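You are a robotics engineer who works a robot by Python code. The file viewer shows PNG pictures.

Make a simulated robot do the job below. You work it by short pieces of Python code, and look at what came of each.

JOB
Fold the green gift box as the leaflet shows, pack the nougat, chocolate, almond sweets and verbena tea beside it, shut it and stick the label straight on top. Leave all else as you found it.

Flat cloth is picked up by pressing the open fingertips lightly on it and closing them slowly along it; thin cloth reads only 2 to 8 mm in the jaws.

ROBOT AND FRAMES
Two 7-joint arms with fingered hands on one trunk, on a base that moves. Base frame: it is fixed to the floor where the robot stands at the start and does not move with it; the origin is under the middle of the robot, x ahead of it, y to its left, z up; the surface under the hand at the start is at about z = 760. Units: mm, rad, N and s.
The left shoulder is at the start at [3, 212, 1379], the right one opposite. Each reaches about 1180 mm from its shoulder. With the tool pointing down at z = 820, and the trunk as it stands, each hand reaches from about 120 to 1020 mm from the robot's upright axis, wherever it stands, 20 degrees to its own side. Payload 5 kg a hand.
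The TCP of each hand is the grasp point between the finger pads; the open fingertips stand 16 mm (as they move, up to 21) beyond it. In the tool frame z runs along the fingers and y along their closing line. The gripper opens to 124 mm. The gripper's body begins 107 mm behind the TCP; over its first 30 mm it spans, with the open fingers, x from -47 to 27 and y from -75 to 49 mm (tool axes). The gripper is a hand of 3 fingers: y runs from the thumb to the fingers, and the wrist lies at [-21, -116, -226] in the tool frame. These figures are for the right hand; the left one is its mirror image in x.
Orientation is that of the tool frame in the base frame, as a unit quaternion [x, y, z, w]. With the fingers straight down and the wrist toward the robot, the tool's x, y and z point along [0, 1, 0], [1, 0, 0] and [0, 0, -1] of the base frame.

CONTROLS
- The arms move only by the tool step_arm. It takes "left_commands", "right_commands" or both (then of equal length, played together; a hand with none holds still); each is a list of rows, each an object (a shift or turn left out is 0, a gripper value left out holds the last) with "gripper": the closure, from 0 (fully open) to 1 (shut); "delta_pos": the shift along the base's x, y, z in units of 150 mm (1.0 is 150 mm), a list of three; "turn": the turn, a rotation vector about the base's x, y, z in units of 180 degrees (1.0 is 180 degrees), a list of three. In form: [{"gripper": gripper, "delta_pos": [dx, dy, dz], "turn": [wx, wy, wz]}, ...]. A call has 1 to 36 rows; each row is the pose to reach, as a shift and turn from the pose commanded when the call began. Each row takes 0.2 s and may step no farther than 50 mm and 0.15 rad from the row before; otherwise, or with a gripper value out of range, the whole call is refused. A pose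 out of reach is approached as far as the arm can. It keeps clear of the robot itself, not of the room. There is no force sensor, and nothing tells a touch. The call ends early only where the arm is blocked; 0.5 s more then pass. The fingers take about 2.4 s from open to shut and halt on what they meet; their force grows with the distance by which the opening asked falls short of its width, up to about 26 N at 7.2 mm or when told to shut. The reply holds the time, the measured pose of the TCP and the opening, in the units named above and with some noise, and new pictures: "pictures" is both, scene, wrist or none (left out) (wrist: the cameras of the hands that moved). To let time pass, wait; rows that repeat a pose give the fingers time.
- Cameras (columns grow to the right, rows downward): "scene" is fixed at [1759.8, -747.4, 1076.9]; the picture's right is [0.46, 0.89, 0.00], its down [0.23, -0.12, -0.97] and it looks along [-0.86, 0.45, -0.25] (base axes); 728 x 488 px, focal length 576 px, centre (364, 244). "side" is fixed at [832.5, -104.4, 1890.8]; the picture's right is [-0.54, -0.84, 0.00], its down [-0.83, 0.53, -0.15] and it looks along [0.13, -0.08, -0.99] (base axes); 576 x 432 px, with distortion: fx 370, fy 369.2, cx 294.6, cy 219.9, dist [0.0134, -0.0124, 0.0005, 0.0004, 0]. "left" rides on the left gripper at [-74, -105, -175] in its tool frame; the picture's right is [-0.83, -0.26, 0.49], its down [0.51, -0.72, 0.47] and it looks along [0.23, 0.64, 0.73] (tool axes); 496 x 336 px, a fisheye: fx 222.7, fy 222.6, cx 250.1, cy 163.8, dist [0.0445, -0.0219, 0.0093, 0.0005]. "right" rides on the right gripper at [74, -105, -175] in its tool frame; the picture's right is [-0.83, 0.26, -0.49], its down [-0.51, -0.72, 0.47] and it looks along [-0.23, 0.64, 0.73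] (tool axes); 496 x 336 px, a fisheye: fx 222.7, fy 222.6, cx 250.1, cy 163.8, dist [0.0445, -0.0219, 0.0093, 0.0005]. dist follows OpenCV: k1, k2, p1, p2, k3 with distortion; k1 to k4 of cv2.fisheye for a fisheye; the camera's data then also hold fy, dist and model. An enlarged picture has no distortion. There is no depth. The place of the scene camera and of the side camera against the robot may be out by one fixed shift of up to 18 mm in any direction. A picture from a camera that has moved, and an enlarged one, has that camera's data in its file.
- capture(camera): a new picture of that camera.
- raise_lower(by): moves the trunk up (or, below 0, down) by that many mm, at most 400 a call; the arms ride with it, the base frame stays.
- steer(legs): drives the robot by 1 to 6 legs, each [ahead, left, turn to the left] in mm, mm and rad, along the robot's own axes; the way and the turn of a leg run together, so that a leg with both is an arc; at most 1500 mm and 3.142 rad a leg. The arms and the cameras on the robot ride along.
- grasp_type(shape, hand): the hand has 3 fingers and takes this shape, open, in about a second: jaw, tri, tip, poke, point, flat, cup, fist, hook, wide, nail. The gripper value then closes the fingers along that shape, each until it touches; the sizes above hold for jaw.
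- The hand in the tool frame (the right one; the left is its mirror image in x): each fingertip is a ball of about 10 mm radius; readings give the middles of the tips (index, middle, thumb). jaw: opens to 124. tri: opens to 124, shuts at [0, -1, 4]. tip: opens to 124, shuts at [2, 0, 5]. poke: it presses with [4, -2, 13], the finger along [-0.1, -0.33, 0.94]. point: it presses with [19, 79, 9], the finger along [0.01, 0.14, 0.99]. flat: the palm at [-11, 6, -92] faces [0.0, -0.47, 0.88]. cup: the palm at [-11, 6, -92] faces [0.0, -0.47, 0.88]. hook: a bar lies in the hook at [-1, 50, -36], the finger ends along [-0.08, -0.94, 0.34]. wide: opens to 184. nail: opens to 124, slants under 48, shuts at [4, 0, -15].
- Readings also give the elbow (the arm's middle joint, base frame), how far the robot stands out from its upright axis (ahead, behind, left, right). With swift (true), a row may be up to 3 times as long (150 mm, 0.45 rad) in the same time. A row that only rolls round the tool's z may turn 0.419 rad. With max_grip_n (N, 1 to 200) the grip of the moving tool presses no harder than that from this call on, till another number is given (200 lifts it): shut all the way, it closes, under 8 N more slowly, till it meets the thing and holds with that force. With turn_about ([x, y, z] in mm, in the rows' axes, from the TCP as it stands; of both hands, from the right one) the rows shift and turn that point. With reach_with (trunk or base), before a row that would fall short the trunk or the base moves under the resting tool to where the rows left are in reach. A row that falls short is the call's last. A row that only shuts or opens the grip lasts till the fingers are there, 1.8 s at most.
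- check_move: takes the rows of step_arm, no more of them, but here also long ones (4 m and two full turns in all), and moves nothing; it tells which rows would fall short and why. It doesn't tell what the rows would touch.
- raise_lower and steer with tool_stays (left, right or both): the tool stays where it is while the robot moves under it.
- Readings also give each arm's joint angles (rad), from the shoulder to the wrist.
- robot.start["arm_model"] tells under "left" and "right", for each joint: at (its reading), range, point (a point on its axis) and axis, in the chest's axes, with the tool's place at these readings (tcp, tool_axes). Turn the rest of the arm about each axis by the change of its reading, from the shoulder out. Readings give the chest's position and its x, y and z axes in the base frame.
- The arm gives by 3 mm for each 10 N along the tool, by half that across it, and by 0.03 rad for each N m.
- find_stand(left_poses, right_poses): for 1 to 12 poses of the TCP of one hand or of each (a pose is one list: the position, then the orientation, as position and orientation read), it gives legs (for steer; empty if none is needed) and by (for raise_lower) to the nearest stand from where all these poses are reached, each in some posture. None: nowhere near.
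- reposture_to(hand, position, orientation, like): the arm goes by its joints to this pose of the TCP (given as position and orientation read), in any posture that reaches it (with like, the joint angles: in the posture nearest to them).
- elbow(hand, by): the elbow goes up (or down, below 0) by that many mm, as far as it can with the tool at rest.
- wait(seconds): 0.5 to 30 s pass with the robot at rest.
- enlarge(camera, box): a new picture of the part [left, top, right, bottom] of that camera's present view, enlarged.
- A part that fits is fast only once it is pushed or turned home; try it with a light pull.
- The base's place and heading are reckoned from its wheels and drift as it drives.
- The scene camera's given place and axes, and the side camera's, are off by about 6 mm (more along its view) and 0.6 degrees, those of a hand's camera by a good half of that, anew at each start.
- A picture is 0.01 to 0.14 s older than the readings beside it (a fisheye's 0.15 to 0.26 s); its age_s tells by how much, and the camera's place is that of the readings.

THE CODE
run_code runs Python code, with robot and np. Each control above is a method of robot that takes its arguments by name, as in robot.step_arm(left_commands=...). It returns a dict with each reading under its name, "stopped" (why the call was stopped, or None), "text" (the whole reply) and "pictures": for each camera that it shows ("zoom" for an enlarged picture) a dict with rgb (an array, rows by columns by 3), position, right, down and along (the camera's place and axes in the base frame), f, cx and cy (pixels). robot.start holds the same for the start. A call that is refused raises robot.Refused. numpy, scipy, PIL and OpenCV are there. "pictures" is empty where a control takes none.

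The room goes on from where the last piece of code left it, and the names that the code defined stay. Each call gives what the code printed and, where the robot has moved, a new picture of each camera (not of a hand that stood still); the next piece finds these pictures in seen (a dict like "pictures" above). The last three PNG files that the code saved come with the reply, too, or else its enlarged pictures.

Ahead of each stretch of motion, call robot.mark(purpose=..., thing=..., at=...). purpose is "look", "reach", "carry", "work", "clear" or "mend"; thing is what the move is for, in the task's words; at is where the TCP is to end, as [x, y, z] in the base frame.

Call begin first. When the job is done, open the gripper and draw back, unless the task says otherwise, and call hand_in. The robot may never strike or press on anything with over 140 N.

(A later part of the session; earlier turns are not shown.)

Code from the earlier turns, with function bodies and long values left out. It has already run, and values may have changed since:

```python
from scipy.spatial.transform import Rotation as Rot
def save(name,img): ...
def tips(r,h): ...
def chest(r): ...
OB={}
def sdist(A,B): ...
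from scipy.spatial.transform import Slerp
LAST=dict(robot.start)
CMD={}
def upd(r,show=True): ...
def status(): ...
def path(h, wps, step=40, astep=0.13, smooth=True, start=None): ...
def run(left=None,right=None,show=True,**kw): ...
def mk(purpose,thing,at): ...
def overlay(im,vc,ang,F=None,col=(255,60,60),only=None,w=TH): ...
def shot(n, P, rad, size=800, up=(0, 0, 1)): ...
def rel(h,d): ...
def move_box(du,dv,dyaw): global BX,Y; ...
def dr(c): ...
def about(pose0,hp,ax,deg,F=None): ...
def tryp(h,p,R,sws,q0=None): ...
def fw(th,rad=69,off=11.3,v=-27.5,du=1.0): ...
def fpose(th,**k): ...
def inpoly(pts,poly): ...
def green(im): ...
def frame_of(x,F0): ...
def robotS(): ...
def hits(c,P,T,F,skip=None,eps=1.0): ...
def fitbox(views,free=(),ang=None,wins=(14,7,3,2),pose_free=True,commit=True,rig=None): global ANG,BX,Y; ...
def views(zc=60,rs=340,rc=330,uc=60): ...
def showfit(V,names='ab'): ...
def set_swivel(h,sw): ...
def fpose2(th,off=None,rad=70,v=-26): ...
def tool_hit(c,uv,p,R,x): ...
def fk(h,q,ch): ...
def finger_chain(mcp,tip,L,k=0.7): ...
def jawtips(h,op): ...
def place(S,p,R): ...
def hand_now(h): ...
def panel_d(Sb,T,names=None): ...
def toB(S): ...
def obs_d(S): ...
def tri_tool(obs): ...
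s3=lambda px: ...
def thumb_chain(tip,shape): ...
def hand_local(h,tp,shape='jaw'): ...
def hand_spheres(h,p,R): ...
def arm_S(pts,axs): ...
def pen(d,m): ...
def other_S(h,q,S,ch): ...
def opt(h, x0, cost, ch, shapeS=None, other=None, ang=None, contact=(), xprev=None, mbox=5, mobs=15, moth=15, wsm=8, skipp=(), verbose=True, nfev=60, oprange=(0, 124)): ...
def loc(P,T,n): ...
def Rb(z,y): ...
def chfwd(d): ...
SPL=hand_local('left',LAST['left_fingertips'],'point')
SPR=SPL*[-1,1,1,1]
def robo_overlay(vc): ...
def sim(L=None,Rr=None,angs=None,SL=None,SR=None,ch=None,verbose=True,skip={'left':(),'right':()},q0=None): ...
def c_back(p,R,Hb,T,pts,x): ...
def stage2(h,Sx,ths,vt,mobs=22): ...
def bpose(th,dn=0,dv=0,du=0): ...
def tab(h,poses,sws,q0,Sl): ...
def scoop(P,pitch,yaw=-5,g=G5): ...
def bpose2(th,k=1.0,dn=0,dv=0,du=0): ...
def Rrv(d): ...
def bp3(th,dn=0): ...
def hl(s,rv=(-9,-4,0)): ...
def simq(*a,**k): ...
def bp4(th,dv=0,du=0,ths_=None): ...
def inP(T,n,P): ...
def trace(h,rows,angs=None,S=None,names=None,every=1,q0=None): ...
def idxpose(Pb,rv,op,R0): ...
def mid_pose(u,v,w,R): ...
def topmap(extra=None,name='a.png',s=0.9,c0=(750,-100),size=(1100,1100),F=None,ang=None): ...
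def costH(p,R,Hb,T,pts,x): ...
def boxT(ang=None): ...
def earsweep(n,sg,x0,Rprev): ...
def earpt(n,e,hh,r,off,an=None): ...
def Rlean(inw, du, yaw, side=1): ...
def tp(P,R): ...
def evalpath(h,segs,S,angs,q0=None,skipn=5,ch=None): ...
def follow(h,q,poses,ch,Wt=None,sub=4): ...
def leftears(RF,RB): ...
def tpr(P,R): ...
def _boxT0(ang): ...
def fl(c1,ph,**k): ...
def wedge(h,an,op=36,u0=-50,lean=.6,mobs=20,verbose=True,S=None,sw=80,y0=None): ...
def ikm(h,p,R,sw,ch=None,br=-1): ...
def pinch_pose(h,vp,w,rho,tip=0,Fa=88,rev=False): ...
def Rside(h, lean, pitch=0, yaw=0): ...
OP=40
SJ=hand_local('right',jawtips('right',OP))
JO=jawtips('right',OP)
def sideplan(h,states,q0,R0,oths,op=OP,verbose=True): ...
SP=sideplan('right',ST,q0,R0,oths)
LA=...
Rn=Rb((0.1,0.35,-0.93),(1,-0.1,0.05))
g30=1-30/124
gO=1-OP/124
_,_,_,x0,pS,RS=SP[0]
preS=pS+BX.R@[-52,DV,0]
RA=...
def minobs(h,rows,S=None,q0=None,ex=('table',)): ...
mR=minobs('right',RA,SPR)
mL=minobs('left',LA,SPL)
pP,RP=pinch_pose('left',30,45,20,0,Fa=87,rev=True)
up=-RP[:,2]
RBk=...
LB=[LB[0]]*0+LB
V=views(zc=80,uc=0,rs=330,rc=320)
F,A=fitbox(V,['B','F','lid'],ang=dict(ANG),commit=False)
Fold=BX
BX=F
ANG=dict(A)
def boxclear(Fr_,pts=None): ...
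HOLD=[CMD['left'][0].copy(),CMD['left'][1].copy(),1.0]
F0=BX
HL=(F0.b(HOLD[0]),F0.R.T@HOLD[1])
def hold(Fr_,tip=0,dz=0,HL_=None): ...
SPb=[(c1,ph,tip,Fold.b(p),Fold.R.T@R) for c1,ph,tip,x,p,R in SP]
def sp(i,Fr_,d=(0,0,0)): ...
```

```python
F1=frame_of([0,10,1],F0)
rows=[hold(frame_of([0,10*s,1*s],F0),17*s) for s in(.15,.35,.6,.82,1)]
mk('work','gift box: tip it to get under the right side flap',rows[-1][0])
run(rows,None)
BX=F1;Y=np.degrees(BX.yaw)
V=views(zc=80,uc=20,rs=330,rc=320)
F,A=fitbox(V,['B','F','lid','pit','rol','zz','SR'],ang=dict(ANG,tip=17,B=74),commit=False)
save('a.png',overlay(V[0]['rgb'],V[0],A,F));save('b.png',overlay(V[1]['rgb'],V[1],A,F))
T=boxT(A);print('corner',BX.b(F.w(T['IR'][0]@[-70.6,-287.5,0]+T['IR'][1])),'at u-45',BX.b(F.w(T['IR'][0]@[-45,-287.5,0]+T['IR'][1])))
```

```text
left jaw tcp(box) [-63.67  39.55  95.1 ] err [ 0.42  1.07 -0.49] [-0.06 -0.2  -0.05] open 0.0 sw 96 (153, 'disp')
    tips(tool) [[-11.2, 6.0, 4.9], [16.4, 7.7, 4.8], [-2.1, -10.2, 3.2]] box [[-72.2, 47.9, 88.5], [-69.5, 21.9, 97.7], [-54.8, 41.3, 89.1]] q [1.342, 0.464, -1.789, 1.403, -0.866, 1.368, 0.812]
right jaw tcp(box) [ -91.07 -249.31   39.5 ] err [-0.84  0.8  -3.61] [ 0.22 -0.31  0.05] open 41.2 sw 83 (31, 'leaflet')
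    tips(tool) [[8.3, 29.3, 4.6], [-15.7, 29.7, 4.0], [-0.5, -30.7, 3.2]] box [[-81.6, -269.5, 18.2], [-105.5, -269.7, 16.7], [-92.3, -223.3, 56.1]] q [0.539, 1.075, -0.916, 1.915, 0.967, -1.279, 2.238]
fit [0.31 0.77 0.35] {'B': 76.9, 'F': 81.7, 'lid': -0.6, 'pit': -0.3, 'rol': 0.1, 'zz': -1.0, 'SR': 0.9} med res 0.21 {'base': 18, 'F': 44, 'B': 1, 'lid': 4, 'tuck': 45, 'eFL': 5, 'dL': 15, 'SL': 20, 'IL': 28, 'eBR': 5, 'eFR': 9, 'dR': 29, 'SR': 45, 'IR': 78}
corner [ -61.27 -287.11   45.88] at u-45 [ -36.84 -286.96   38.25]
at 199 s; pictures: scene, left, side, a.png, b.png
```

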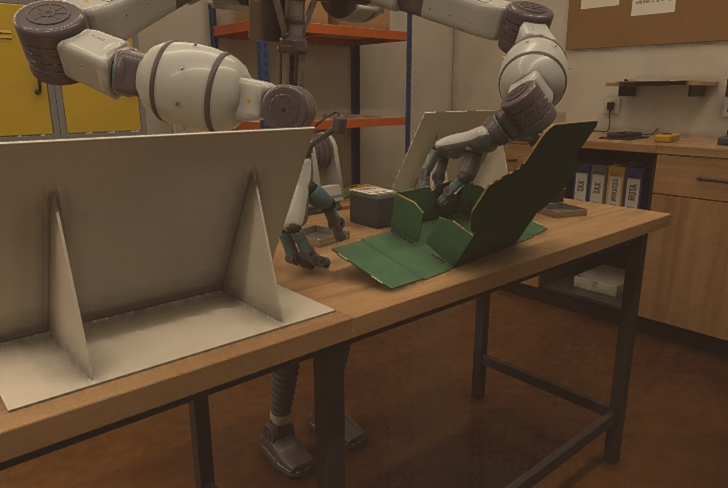

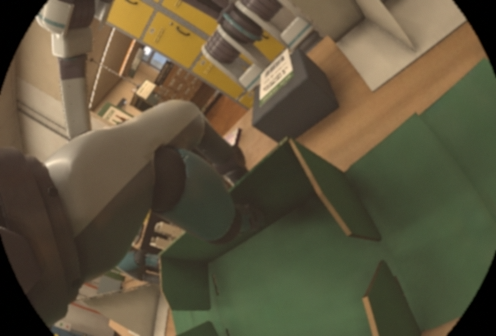

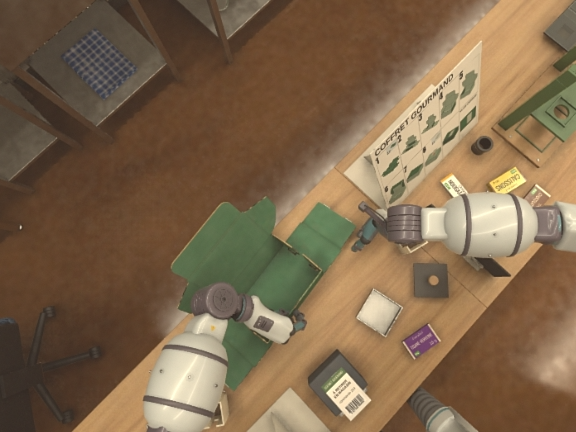

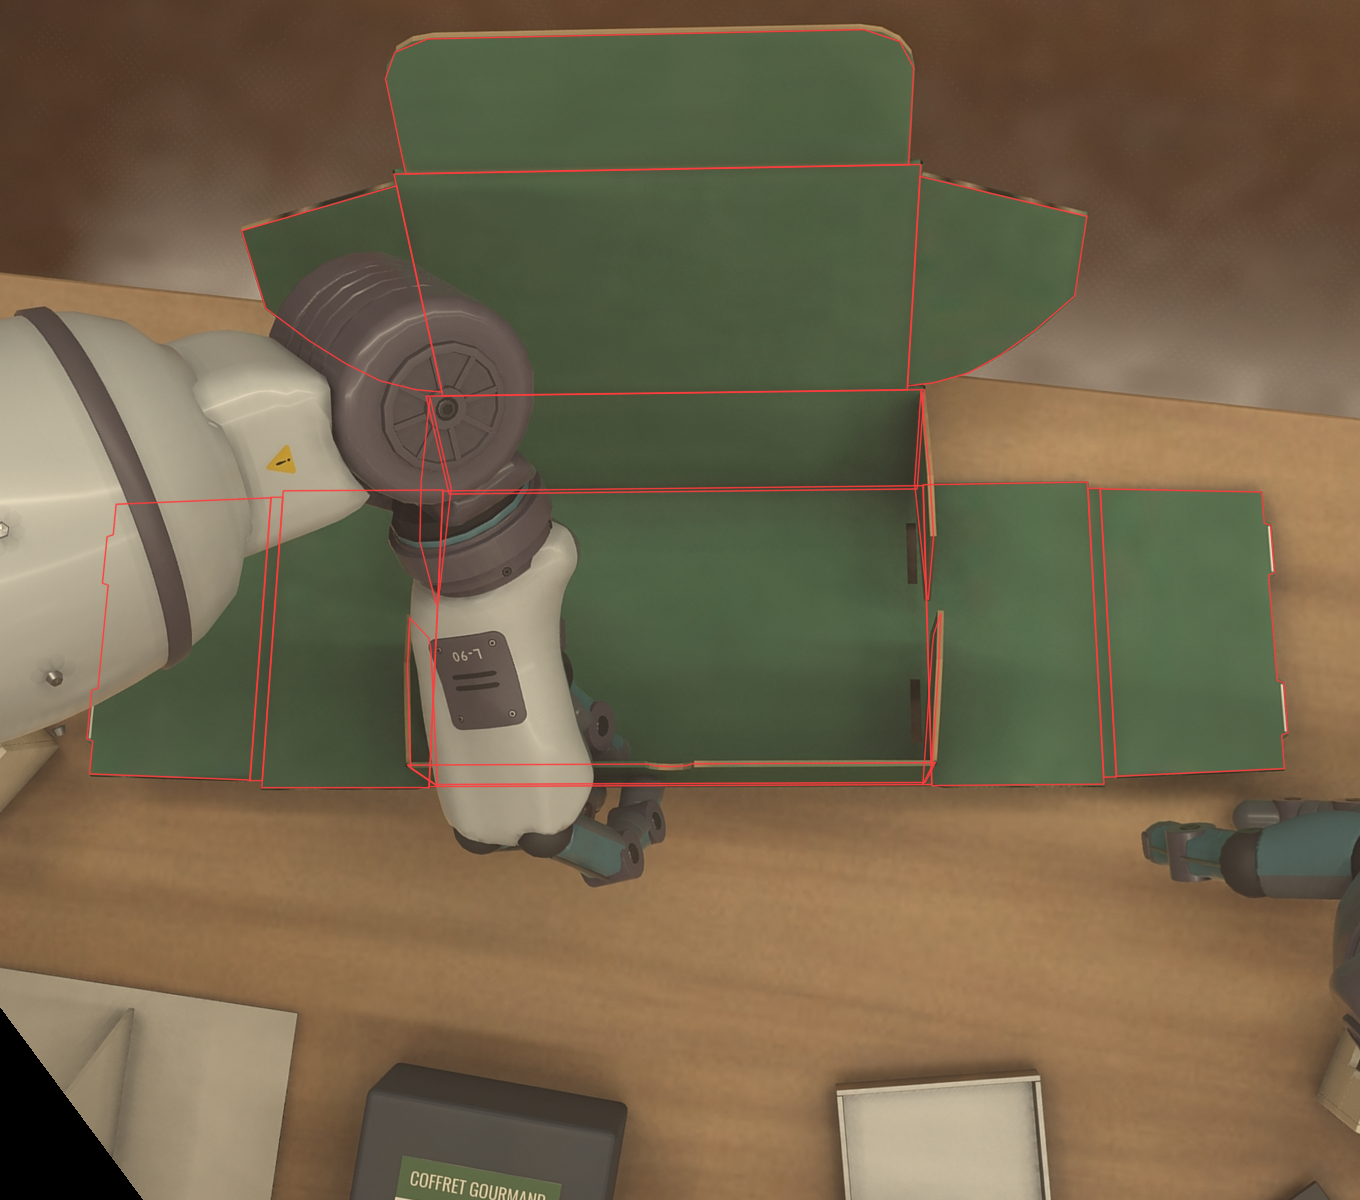

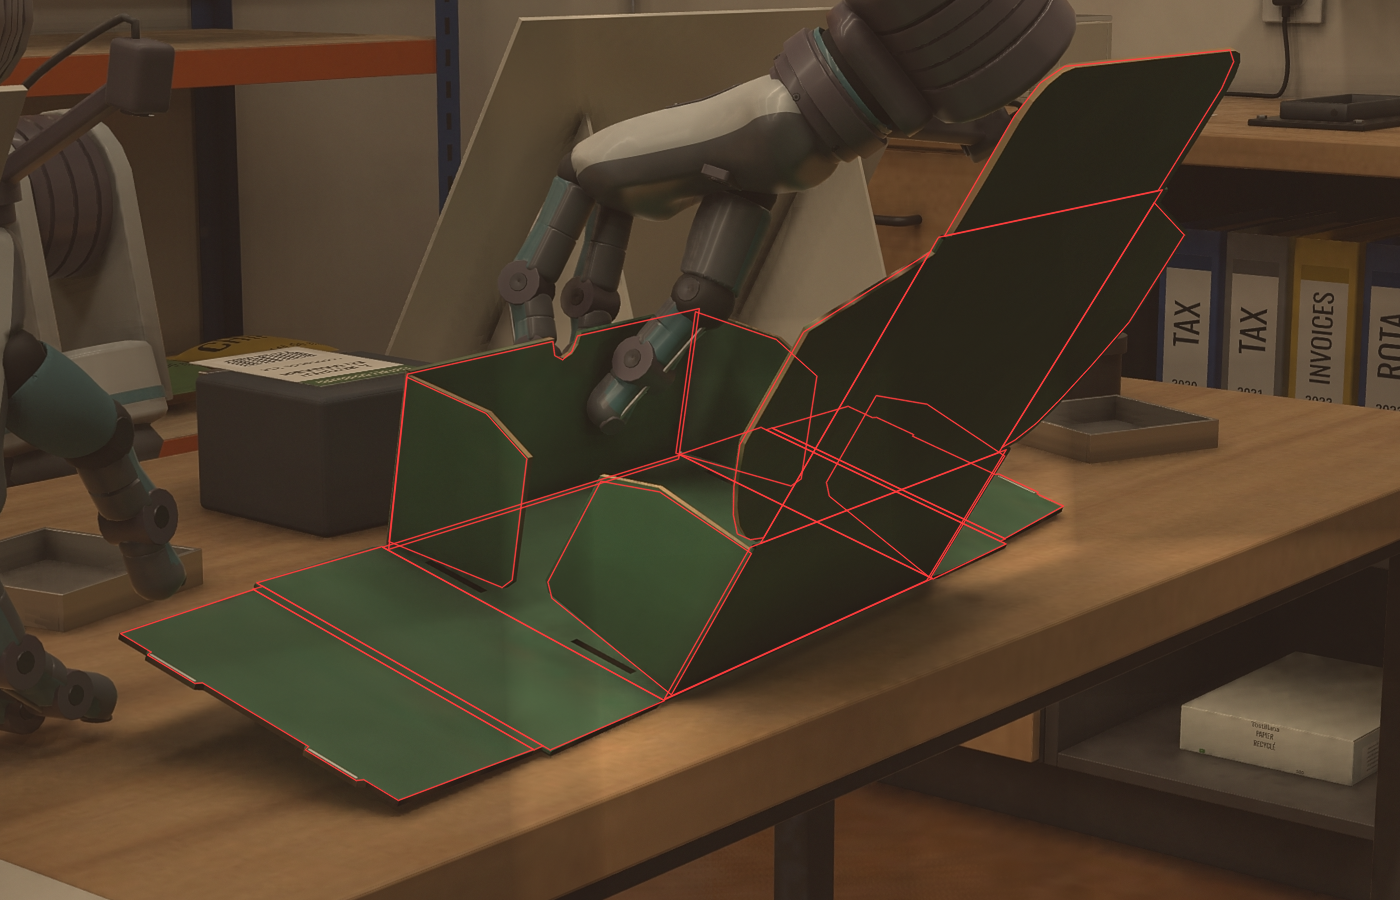

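```python
CMD['right'][0]=CMD['right'][0]+BX.R@[-.9,.8,-3.0]
BX=frame_of([0,0.5,0.3],F1);F1=BX;Y=np.degrees(BX.yaw)
e0=sp(0,F1,(-2,1,0))
rows=path('right',[[CMD['right'][0]+BX.R@[8,-7,1],e0[1],gO],e0],step=13)
_=trace('right',rows,angs=dict(ANG,tip=17.2))
mk('reach','right side flap of the gift box',e0[0])
run(None,rows,show=False)
Lr=[hold(frame_of([0,10,1],F0),t,dz) for t,dz in((14,0),(10,0),(6,0),(3,-1),(0,-2),(0,-5))]
mk('work','right side wall of the gift box',sp(6,F1)[0])
e1=sp(0,F1,(-2,4,6))
run(Lr,[e0]*3+path('right',[e1],step=3))
V=views(zc=80,uc=0,rs=330,rc=320)
F,A=fitbox(V,['B','F','pit','rol','zz','SR','spR','IR'],ang=dict(ANG,SR=12,spR=3,IR=3),commit=False)
save('a.png',overlay(V[0]['rgb'],V[0],A,F));save('b.png',overlay(V[1]['rgb'],V[1],A,F))
```

```text
0 g0.68 sw82 q6 -1.30 e0 leaflet 24 s7 i [ -81. -286.   20.] t [ -87. -240.   57.] [('IR', 13, 16), ('spR', 27, 16), ('SR', 30, 16)]
1 g0.68 sw81 q6 -1.30 e0 leaflet 21 s7 i [ -70. -288.   20.] t [ -77. -241.   57.] [('IR', 5, 16), ('spR', 24, 16), ('SR', 29, 16)]
2 g0.68 sw80 q6 -1.32 e0 leaflet 24 s15 i [ -59. -285.   20.] t [ -65. -239.   57.] [('IR', 0, 16), ('spR', 20, 16), ('SR', 26, 16)]
3 g0.68 sw78 q6 -1.33 e0 table 6 s10 i [ -46. -277.   20.] t [ -53. -231.   57.] [('IR', 2, 2), ('spR', 15, 16), ('SR', 20, 16)]
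left jaw tcp(box) [-86.3  31.7  48.3] err [-1.11  2.16  3.28] [-0.07 -0.41 -0.14] open 0.0 sw 99 (79, 'disp')
    tips(tool) [[-6.7, 7.2, 5.0], [15.9, 7.6, 5.4], [-2.1, -10.2, 3.2]] box [[-93.3, 35.9, 40.9], [-92.9, 14.5, 48.2], [-76.0, 33.2, 45.2]] q [1.367, 0.522, -1.892, 1.63, -1.148, 1.052, 0.908]
right jaw tcp(box) [ -54.16 -253.79   47.4 ] err [-0.2  -0.48  0.29] [ 0.33 -0.3   0.11] open 41.2 sw 78 (33, 'leaflet')
    tips(tool) [[8.3, 29.6, 4.6], [-15.7, 29.7, 4.0], [-0.5, -30.7, 3.2]] box [[-46.1, -274.7, 25.9], [-70.0, -273.1, 24.6], [-53.6, -227.8, 64.1]] q [0.599, 1.002, -0.899, 1.843, 0.972, -1.34, 2.244]
fit [1.73 7.97 4.38] {'B': 76.8, 'F': 81.1, 'pit': -0.0, 'rol': 0.2, 'zz': -0.4, 'SR': 8.3, 'spR': 5.2, 'IR': 3.6} med res 0.22 {'F': 39, 'B': 1, 'lid': 4, 'tuck': 44, 'dL': 23, 'SL': 20, 'IL': 18, 'dR': 29, 'SR': 49, 'IR': 58, 'base': 2, 'eFL': 1, 'eFR': 7, 'spR': 6}
at 203 s; pictures: scene, right, left, side, a.png, b.png
```

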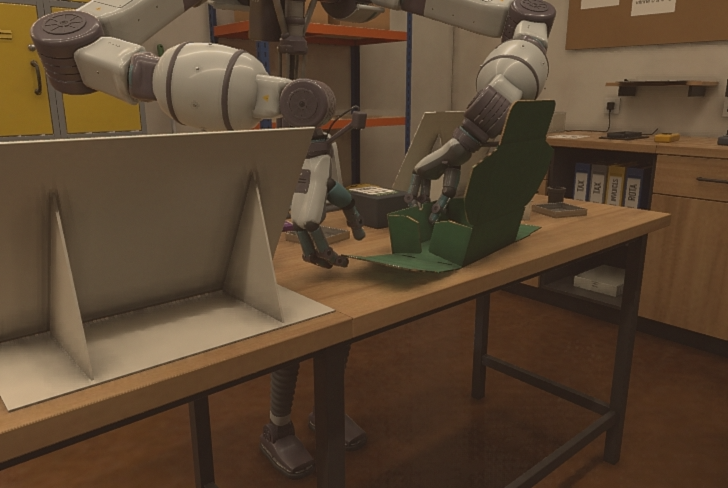

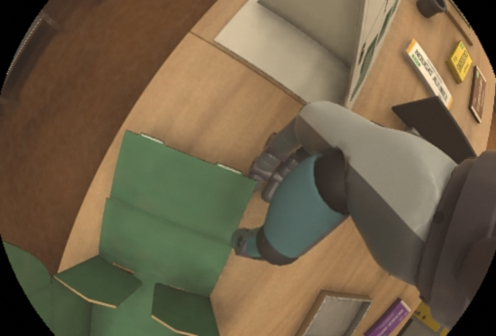

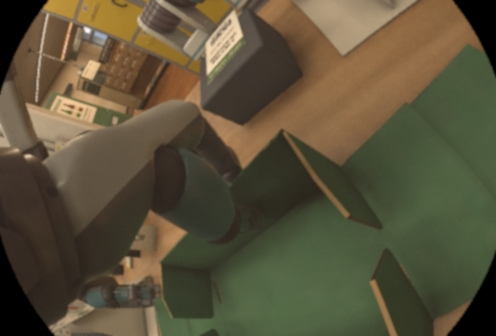

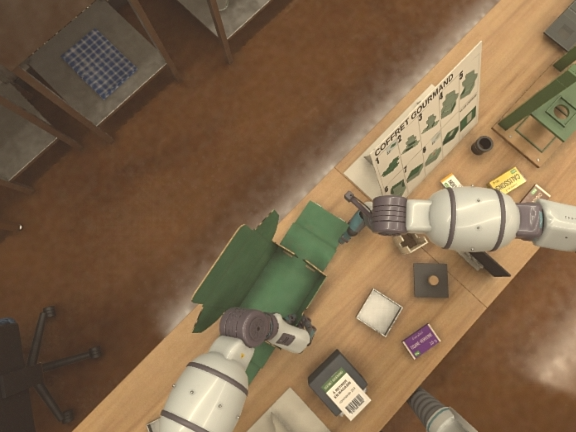

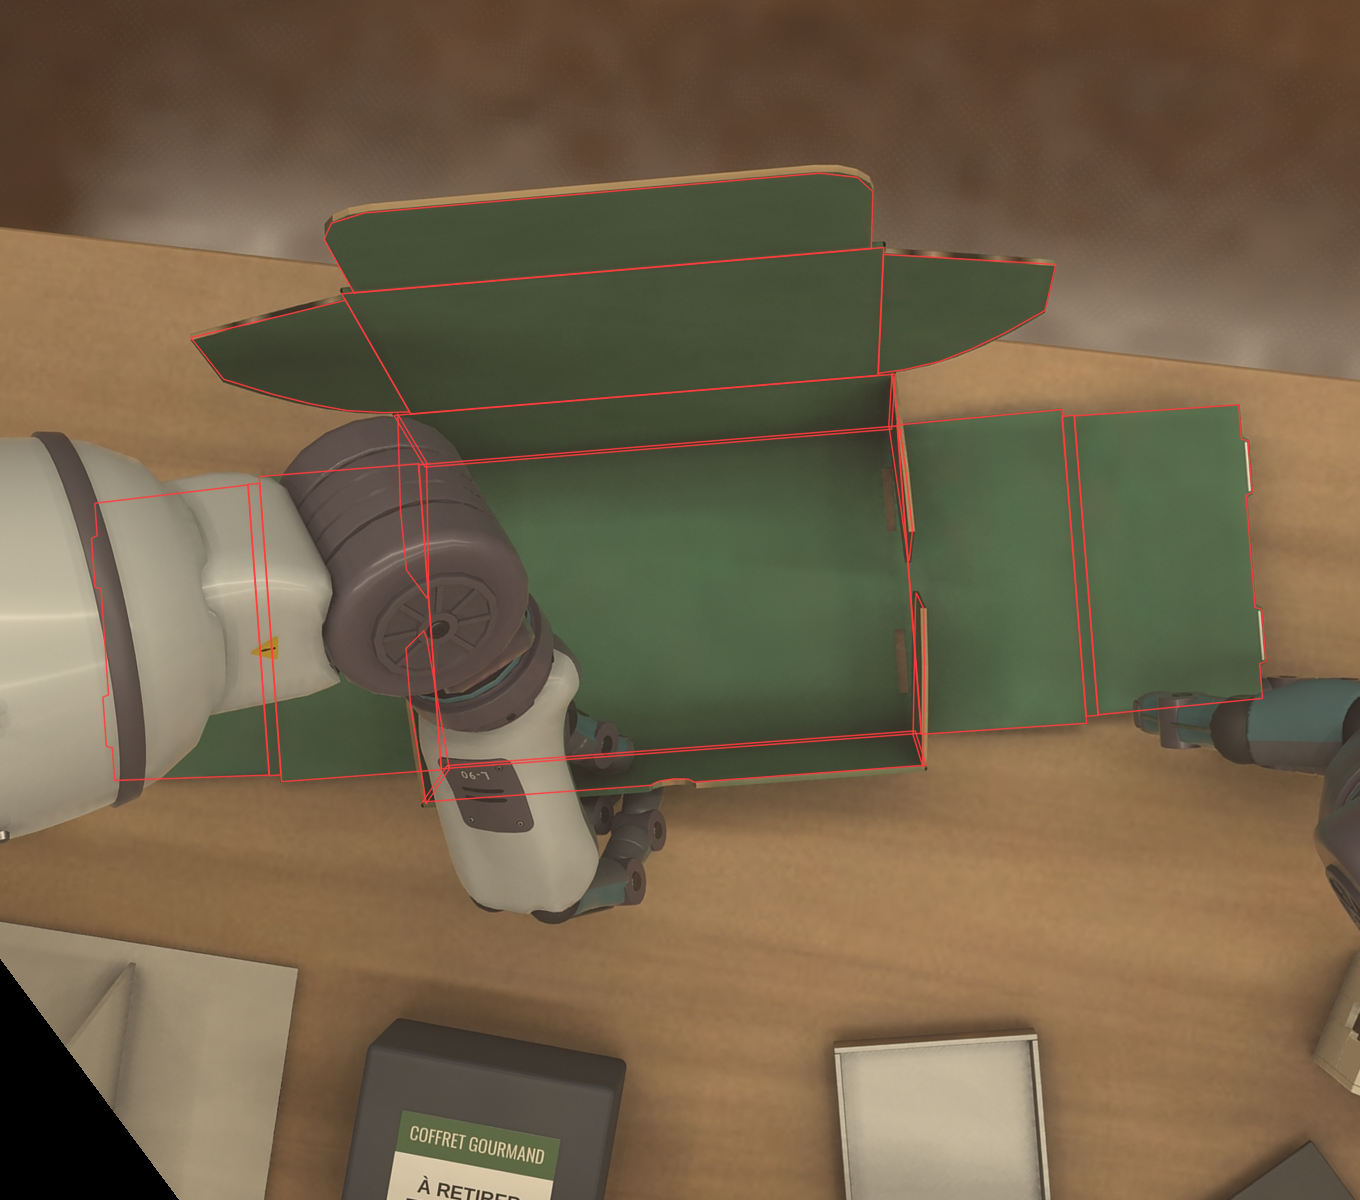

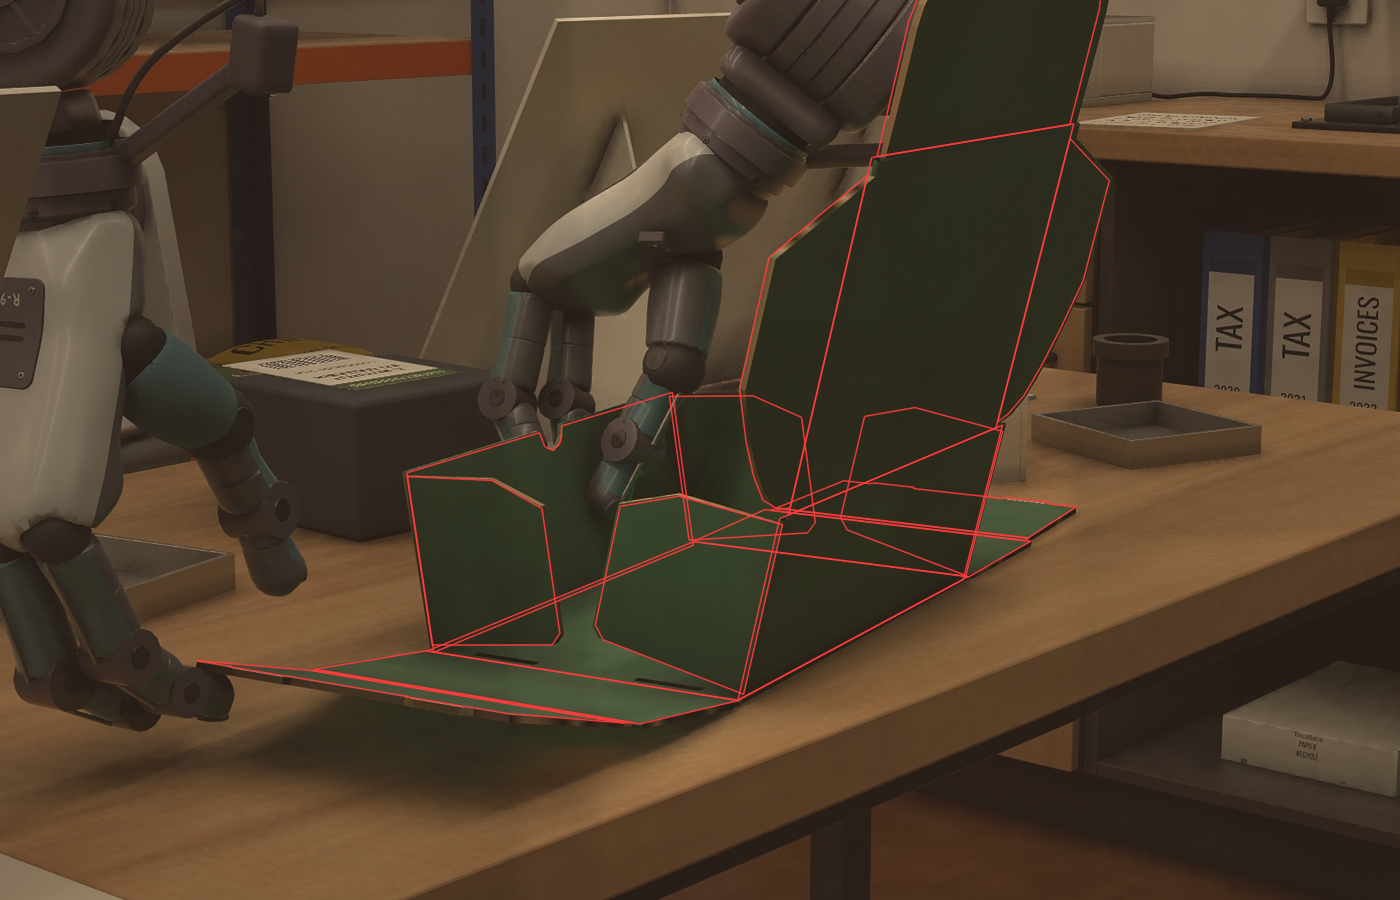

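```python
BX=F;Y=np.degrees(BX.yaw);ANG=dict(A,pit=0,rol=0,zz=0)
T=boxT(ANG);Hb=toB(hand_now('right'));print(inP(T,'IR',Hb)[[0,1,2,3,8,9,10,16]].round(1));print(boxclear(BX))
print(BX.b(tips(LAST,'left')).round(1))
v=shot('right',BX.w([-65,-280,35]),70,size=(800,600));save('a.png',v['rgb'])
v=shot('scene',BX.w([-65,-280,35]),80,size=(800,600));save('b.png',v['rgb'])
rows=path('right',[sp(0,BX,(2,4,3))]+[sp(i,BX,(0,0,0)) for i in range(1,7)],step=12);print(minobs('right',rows),BX.b(CMD['right'][0]),BX.b(rows[2][0]))
```

```text
[[ -69.2 -279.4   -8.6]
 [ -70.5 -289.1   -8.6]
 [ -71.8 -298.8   -8.7]
 [ -73.6 -313.3   -3.6]
 [ -93.  -275.8   -8.8]
 [ -94.5 -285.   -12.4]
 [ -96.  -294.3  -15.9]
 [ -73.2 -245.5   41.9]]
{'lfin1': 90, 'lcup': 24}
[[-92.7  35.1  40.9]
 [-93.8  13.7  48.2]
 [-75.5  31.1  45.2]]
{'leaflet': 37} [ -75.48 -256.27   47.11] [ -49.01 -253.81   49.42]
at 203 s; pictures: a.png, b.png
```

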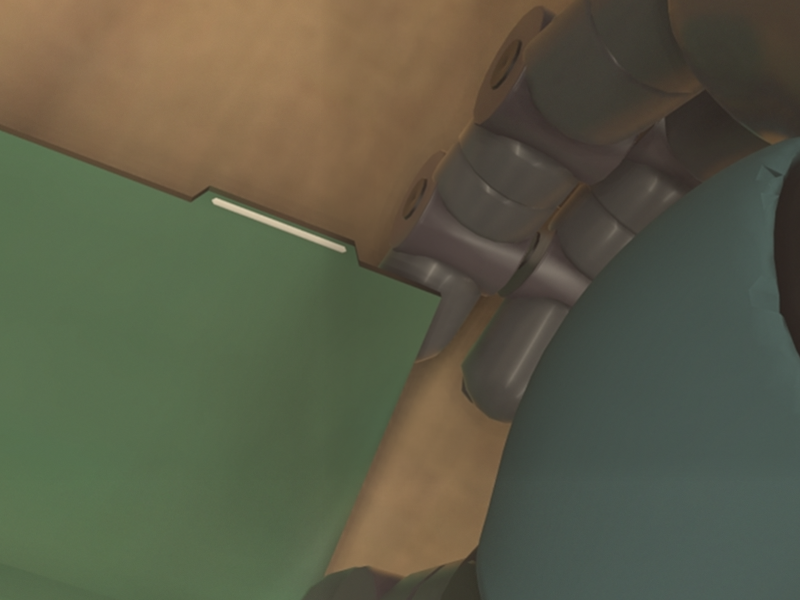

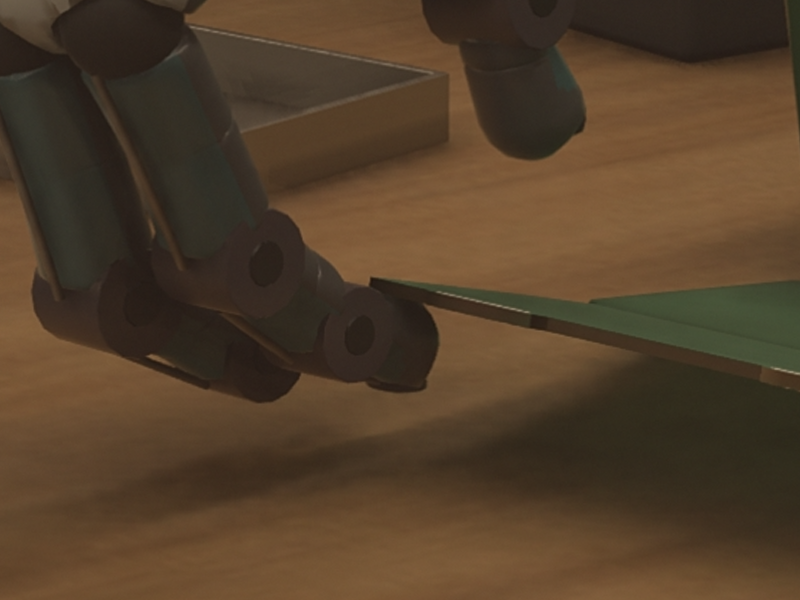

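```python
RSb=SPb[0][4]
def flapP(h,c1,ph,u,d,off):
    sv=1 if h=='left' else -1;an=dict(ANG,**({'SL':c1,'spL':ph/2,'IL':ph/2} if h=='left' else {'SR':c1,'spR':ph/2,'IR':ph/2}));T=boxT(an)['IL' if h=='left' else 'IR']
    return T[0]@np.array([u,sv*(208.5+d),-off])+T[1]
def ip(h,Pb,R,op=OP,k=0): return [BX.w(Pb)-R@jawtips(h,op)[k],R,1-op/124]
Rc=BX.R@RSb
i0=BX.b(CMD['right'][0]+CMD['right'][1]@JO[0]);print(i0)
wp=[ip('right',i0+[6,1,-5],CMD['right'][1]),ip('right',i0+[27,6,-4],Rc)]+[ip('right',flapP('right',c,p,-42,d,o),Rc) for c,p,d,o in((20,19,66,10),(35,32,65,10),(50,45,64,10))]
rows=path('right',wp[:2],step=9);rows+=path('right',wp[2:],step=18,start=rows[-1])
print(minobs('right',rows),len(rows))
run(None,rows)
V=views(zc=80,uc=0,rs=330,rc=320)
F,A=fitbox(V,['B','F','pit','rol','zz','SR','spR','IR'],ang=dict(ANG,SR=50,spR=22,IR=22),commit=False)
save('a.png',overlay(V[0]['rgb'],V[0],A,F));save('b.png',overlay(V[1]['rgb'],V[1],A,F))
```

```text
[ -69.47 -277.8    25.79]
{'leaflet': 34} 13
left jaw tcp(box) [-85.71  29.72  48.6 ] err [-0.7   1.57  3.58] [-0.17 -0.3  -0.16] open 0.0 sw 99 (80, 'disp')
    tips(tool) [[-9.0, 6.6, 5.0], [15.9, 7.6, 5.4], [-2.1, -10.2, 3.2]] box [[-91.7, 36.5, 40.4], [-93.6, 13.1, 48.6], [-75.3, 30.4, 45.5]] q [1.365, 0.522, -1.892, 1.63, -1.148, 1.051, 0.908]
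right jaw tcp(box) [ -49.12 -160.7   157.4 ] err [ 0.53 -0.79  1.83] [ 0.03 -0.21 -0.22] open 40.6 sw 69 (139, 'leaflet')
    tips(tool) [[8.1, 28.9, 4.7], [-16.2, 28.8, 5.0], [-0.5, -30.7, 3.2]] box [[-41.3, -181.1, 136.3], [-65.4, -178.7, 134.5], [-48.4, -134.7, 174.0]] q [0.763, 0.904, -0.911, 1.997, 1.018, -1.59, 2.356]
fit [-0.15 -0.67  0.01] {'B': 76.6, 'F': 81.8, 'pit': 0.1, 'rol': 0.4, 'zz': -0.3, 'SR': 63.0, 'spR': -16.5, 'IR': 36.3} med res 0.20 {'F': 14, 'lid': 5, 'tuck': 44, 'dL': 20, 'SL': 19, 'IL': 18, 'dR': 30, 'SR': 10, 'IR': 38, 'eFL': 2}
at 206 s; pictures: scene, right, side, a.png, b.png
```

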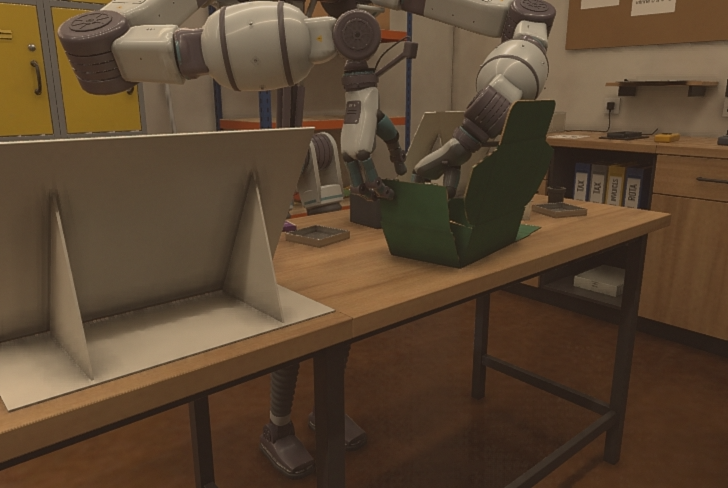

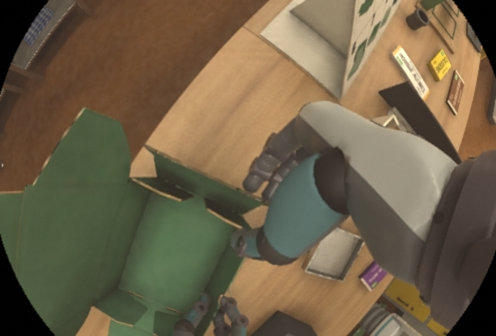

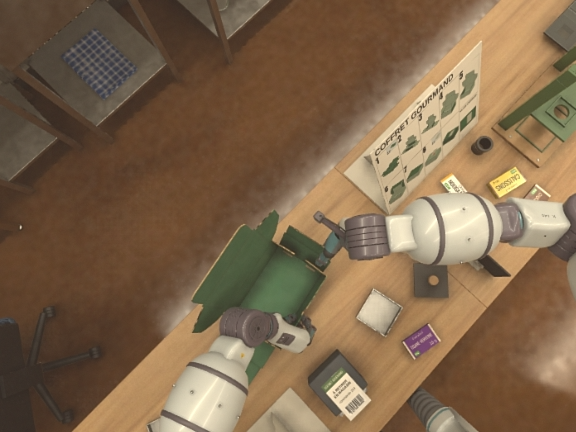

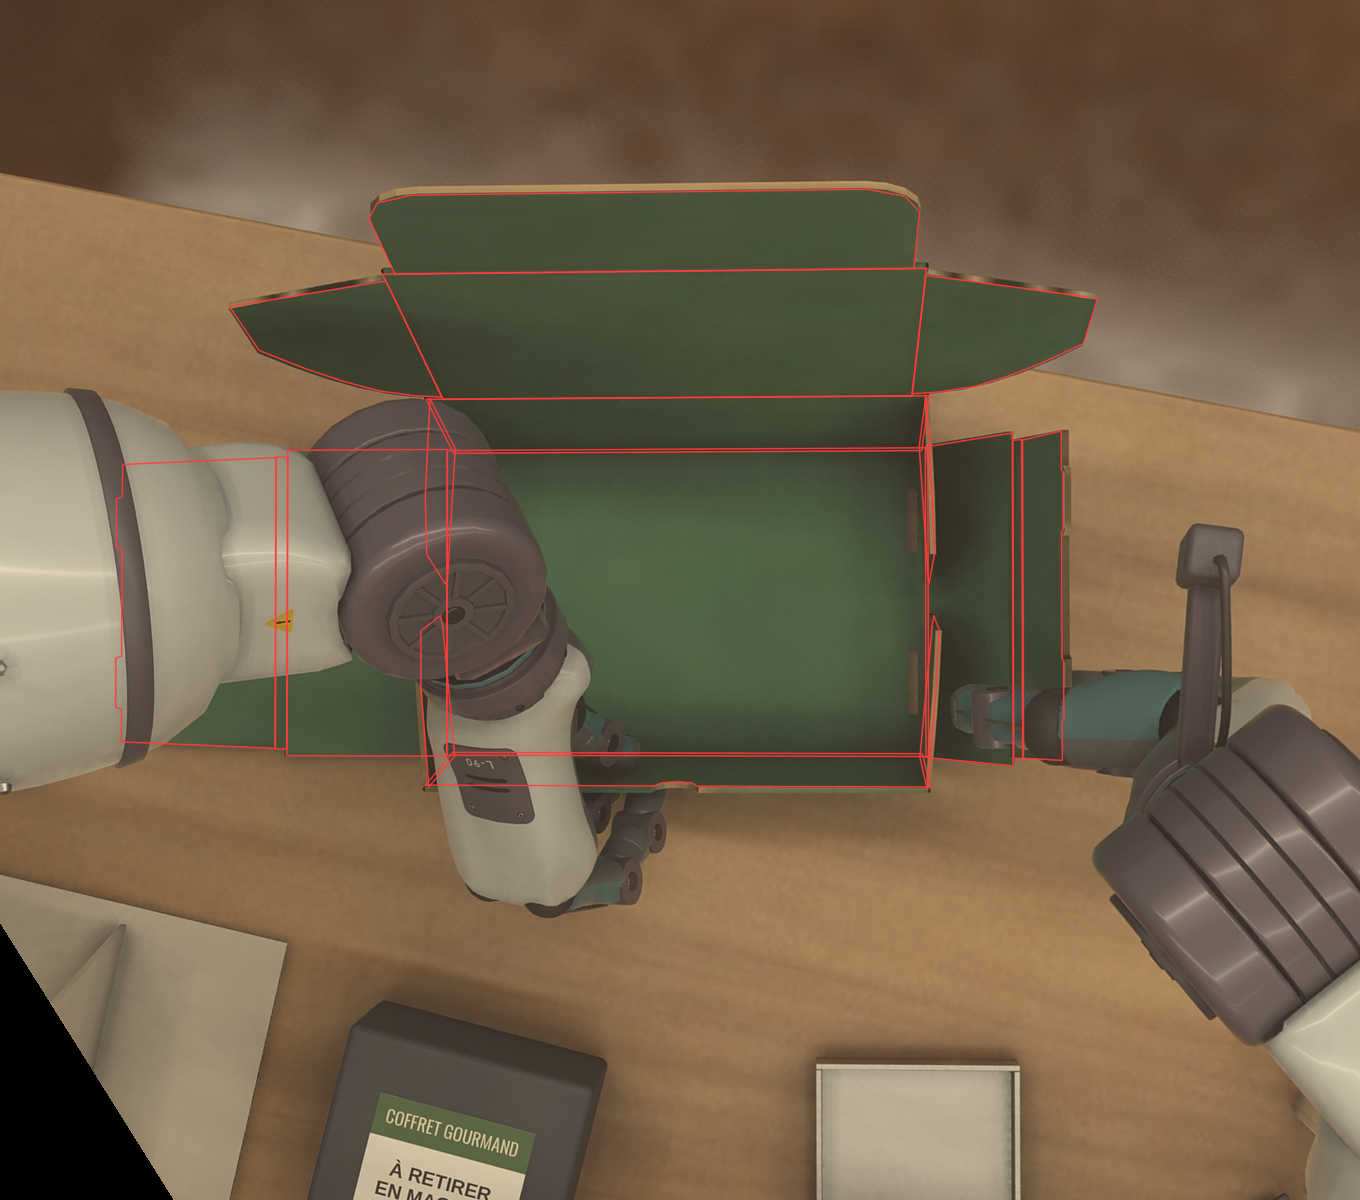

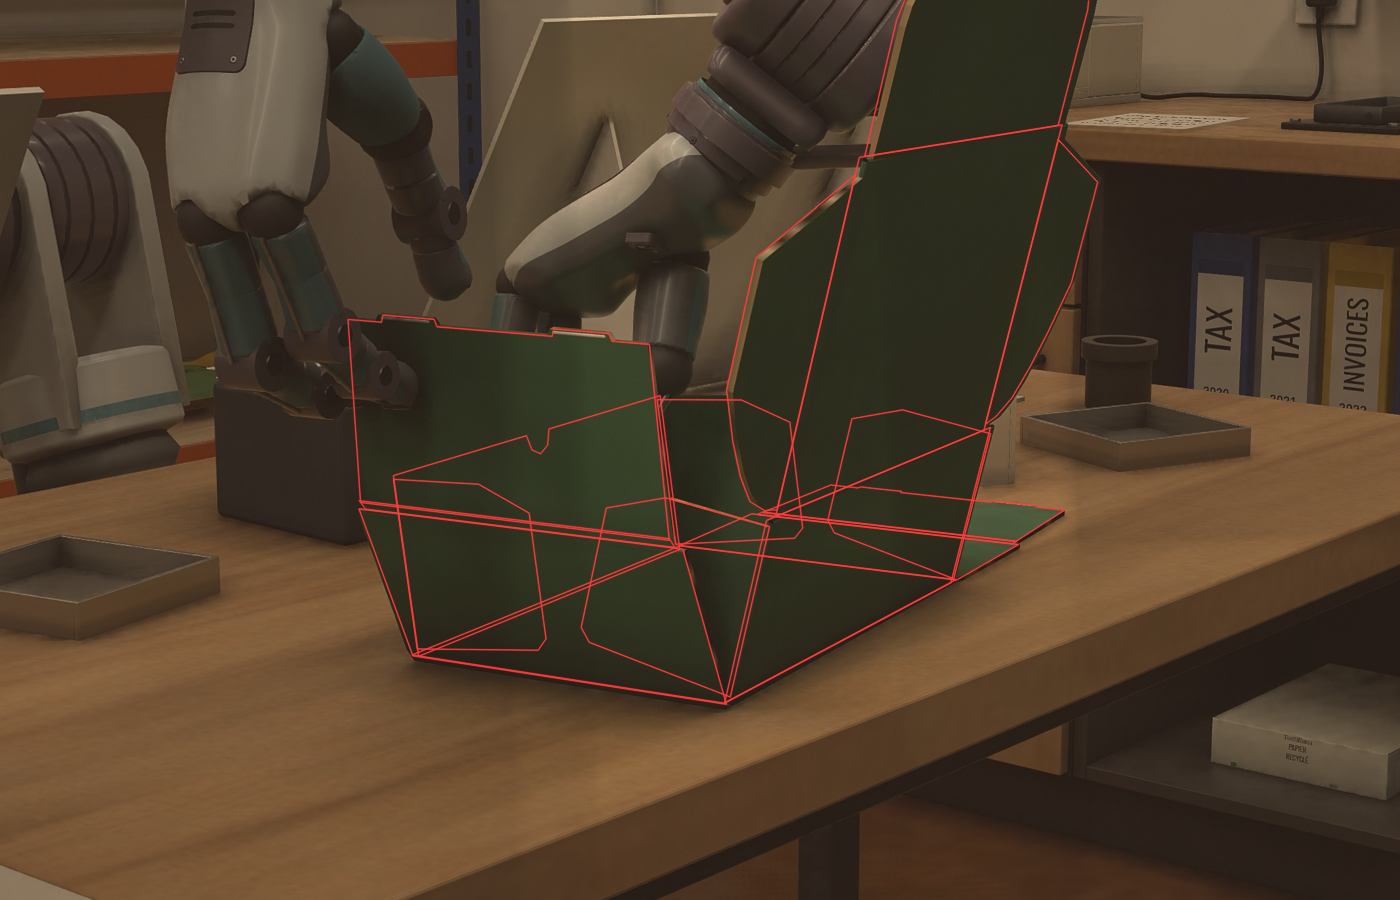

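```python
BX=F;Y=np.degrees(BX.yaw);ANG=dict(A,pit=0,rol=0,zz=0,SR=62,spR=10,IR=10)
print(inP(boxT(ANG),'IR',toB(hand_now('right')))[[0,8,16]].round(1))
Rc2=Rside('right',30,14,10)
Sl=Slerp([0,1],Rot.from_matrix([Rc,Rc2]))
stt=[(75,26,64,-40,.1),(88,36,64,-38,.3),(92,52,63,-35,.55),(92,70,62,-32,.8),(91,88,61,-30,1)]
wp=[ip('right',flapP('right',c,p,u,d,9.5),Sl(s).as_matrix()) for c,p,d,u,s in stt]
rows=path('right',wp,step=18)
qs=trace('right',rows,names=['F','dR','lid','eFR','eBR']);oL=other_S('left',LAST['left_joint angles'],hand_local('left',LAST['left_fingertips']),chest(LAST))
print([round(sdist(other_S('right',q,SJ,chest(LAST)),oL)) for q in qs],qs[-1])
```

```text
[[ -41.2 -267.9   -9.8]
 [ -65.3 -265.7   -7.7]
 [ -48.3 -298.7   41.4]]
0 g0.68 sw68 q6 -1.63 e0 table 130 s10 i [ -41. -164.  144.] t [ -48. -117.  181.] [('eFR', 62, 8), ('F', 67, 8), ('eBR', 89, 0)]
1 g0.68 sw67 q6 -1.65 e0 table 136 s10 i [ -40. -148.  150.] t [ -47. -101.  187.] [('eFR', 60, 8), ('F', 65, 8), ('eBR', 87, 0)]
2 g0.68 sw66 q6 -1.67 e0 table 137 s10 i [ -40. -130.  151.] t [-46. -83. 187.] [('eFR', 56, 8), ('F', 61, 8), ('eBR', 84, 0)]
3 g0.68 sw65 q6 -1.69 e0 table 135 s10 i [ -39. -112.  150.] t [-46. -64. 185.] [('eFR', 54, 10), ('F', 58, 10), ('eBR', 83, 0)]
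4 g0.68 sw63 q6 -1.71 e0 table 133 s10 i [-38. -95. 148.] t [-45. -47. 183.] [('eFR', 51, 10), ('F', 55, 10), ('eBR', 84, 0)]
5 g0.68 sw62 q6 -1.73 e0 table 126 s10 i [-36. -79. 141.] t [-43. -30. 174.] [('eFR', 49, 10), ('F', 49, 10), ('eBR', 82, 2)]
6 g0.68 sw61 q6 -1.74 e0 table 115 s10 i [-34. -67. 130.] t [-41. -16. 162.] [('F', 41, 10), ('eFR', 46, 10), ('eBR', 78, 2)]
7 g0.68 sw61 q6 -1.74 e0 table 100 s8 i [-32. -58. 115.] t [-38.  -7. 145.] [('F', 30, 10), ('eFR', 40, 12), ('eBR', 73, 2)]
8 g0.68 sw60 q6 -1.73 e0 table 83 s8 i [-30. -55.  99.] t [-36.  -2. 127.] [('F', 22, 10), ('eFR', 27, 12), ('eBR', 67, 2)]
[142, 124, 107, 88, 71, 55, 41, 35, 35] [ 0.77  0.65 -1.11  2.05  0.6  -1.73  2.71]
at 206 s; pictures: none, as the robot has not moved
```

```python
mk('work','right side wall of the gift box',rows[-1][0])
run(None,rows)
V=views(zc=60,uc=0,rs=260,rc=250)
F,A=fitbox(V,['B','F','pit','rol','zz','SR'],ang=dict(ANG,SR=90,spR=44,IR=44),commit=False)
save('a.png',overlay(V[0]['rgb'],V[0],A,F));save('b.png',overlay(V[1]['rgb'],V[1],A,F))
v=shot('left',BX.w([-20,-80,60]),120,size=(900,700));save('c.png',v['rgb'])
```

```text
left jaw tcp(box) [-85.62  32.19  47.7 ] err [-0.76  3.36  2.68] [-0.26 -0.36 -0.15] open 0.0 sw 99 (79, 'disp')
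    tips(tool) [[-9.0, 6.6, 5.0], [15.9, 7.6, 5.4], [-2.1, -10.2, 3.2]] box [[-91.6, 39.0, 39.5], [-93.5, 15.5, 47.7], [-75.2, 32.9, 44.6]] q [1.368, 0.522, -1.892, 1.632, -1.15, 1.051, 0.909]
right jaw tcp(box) [-36.56 -28.38 117.6 ] err [1.48 1.08 2.45] [ 0.18  0.03 -0.17] open 39.6 sw 60 (162, 'div')
    tips(tool) [[8.1, 28.9, 4.7], [-15.8, 28.0, 5.7], [-0.5, -30.7, 3.2]] box [[-28.4, -52.8, 101.5], [-50.9, -47.5, 95.4], [-35.0, -0.1, 129.8]] q [0.768, 0.639, -1.1, 2.046, 0.595, -1.74, 2.7]
fit [0.11 0.79 0.03] {'B': 80.4, 'F': 76.6, 'pit': -2.9, 'rol': 0.2, 'zz': 3.6, 'SR': 90.5} med res 0.47 {'F': 12, 'B': 3, 'lid': 7, 'tuck': 44, 'dL': 49, 'SL': 20, 'IL': 12, 'eBR': 7, 'eFR': 12, 'dR': 45, 'SR': 33, 'spR': 16, 'base': 20, 'eBL': 2}
at 209 s; pictures: scene, right, side, a.png, b.png, c.png
```

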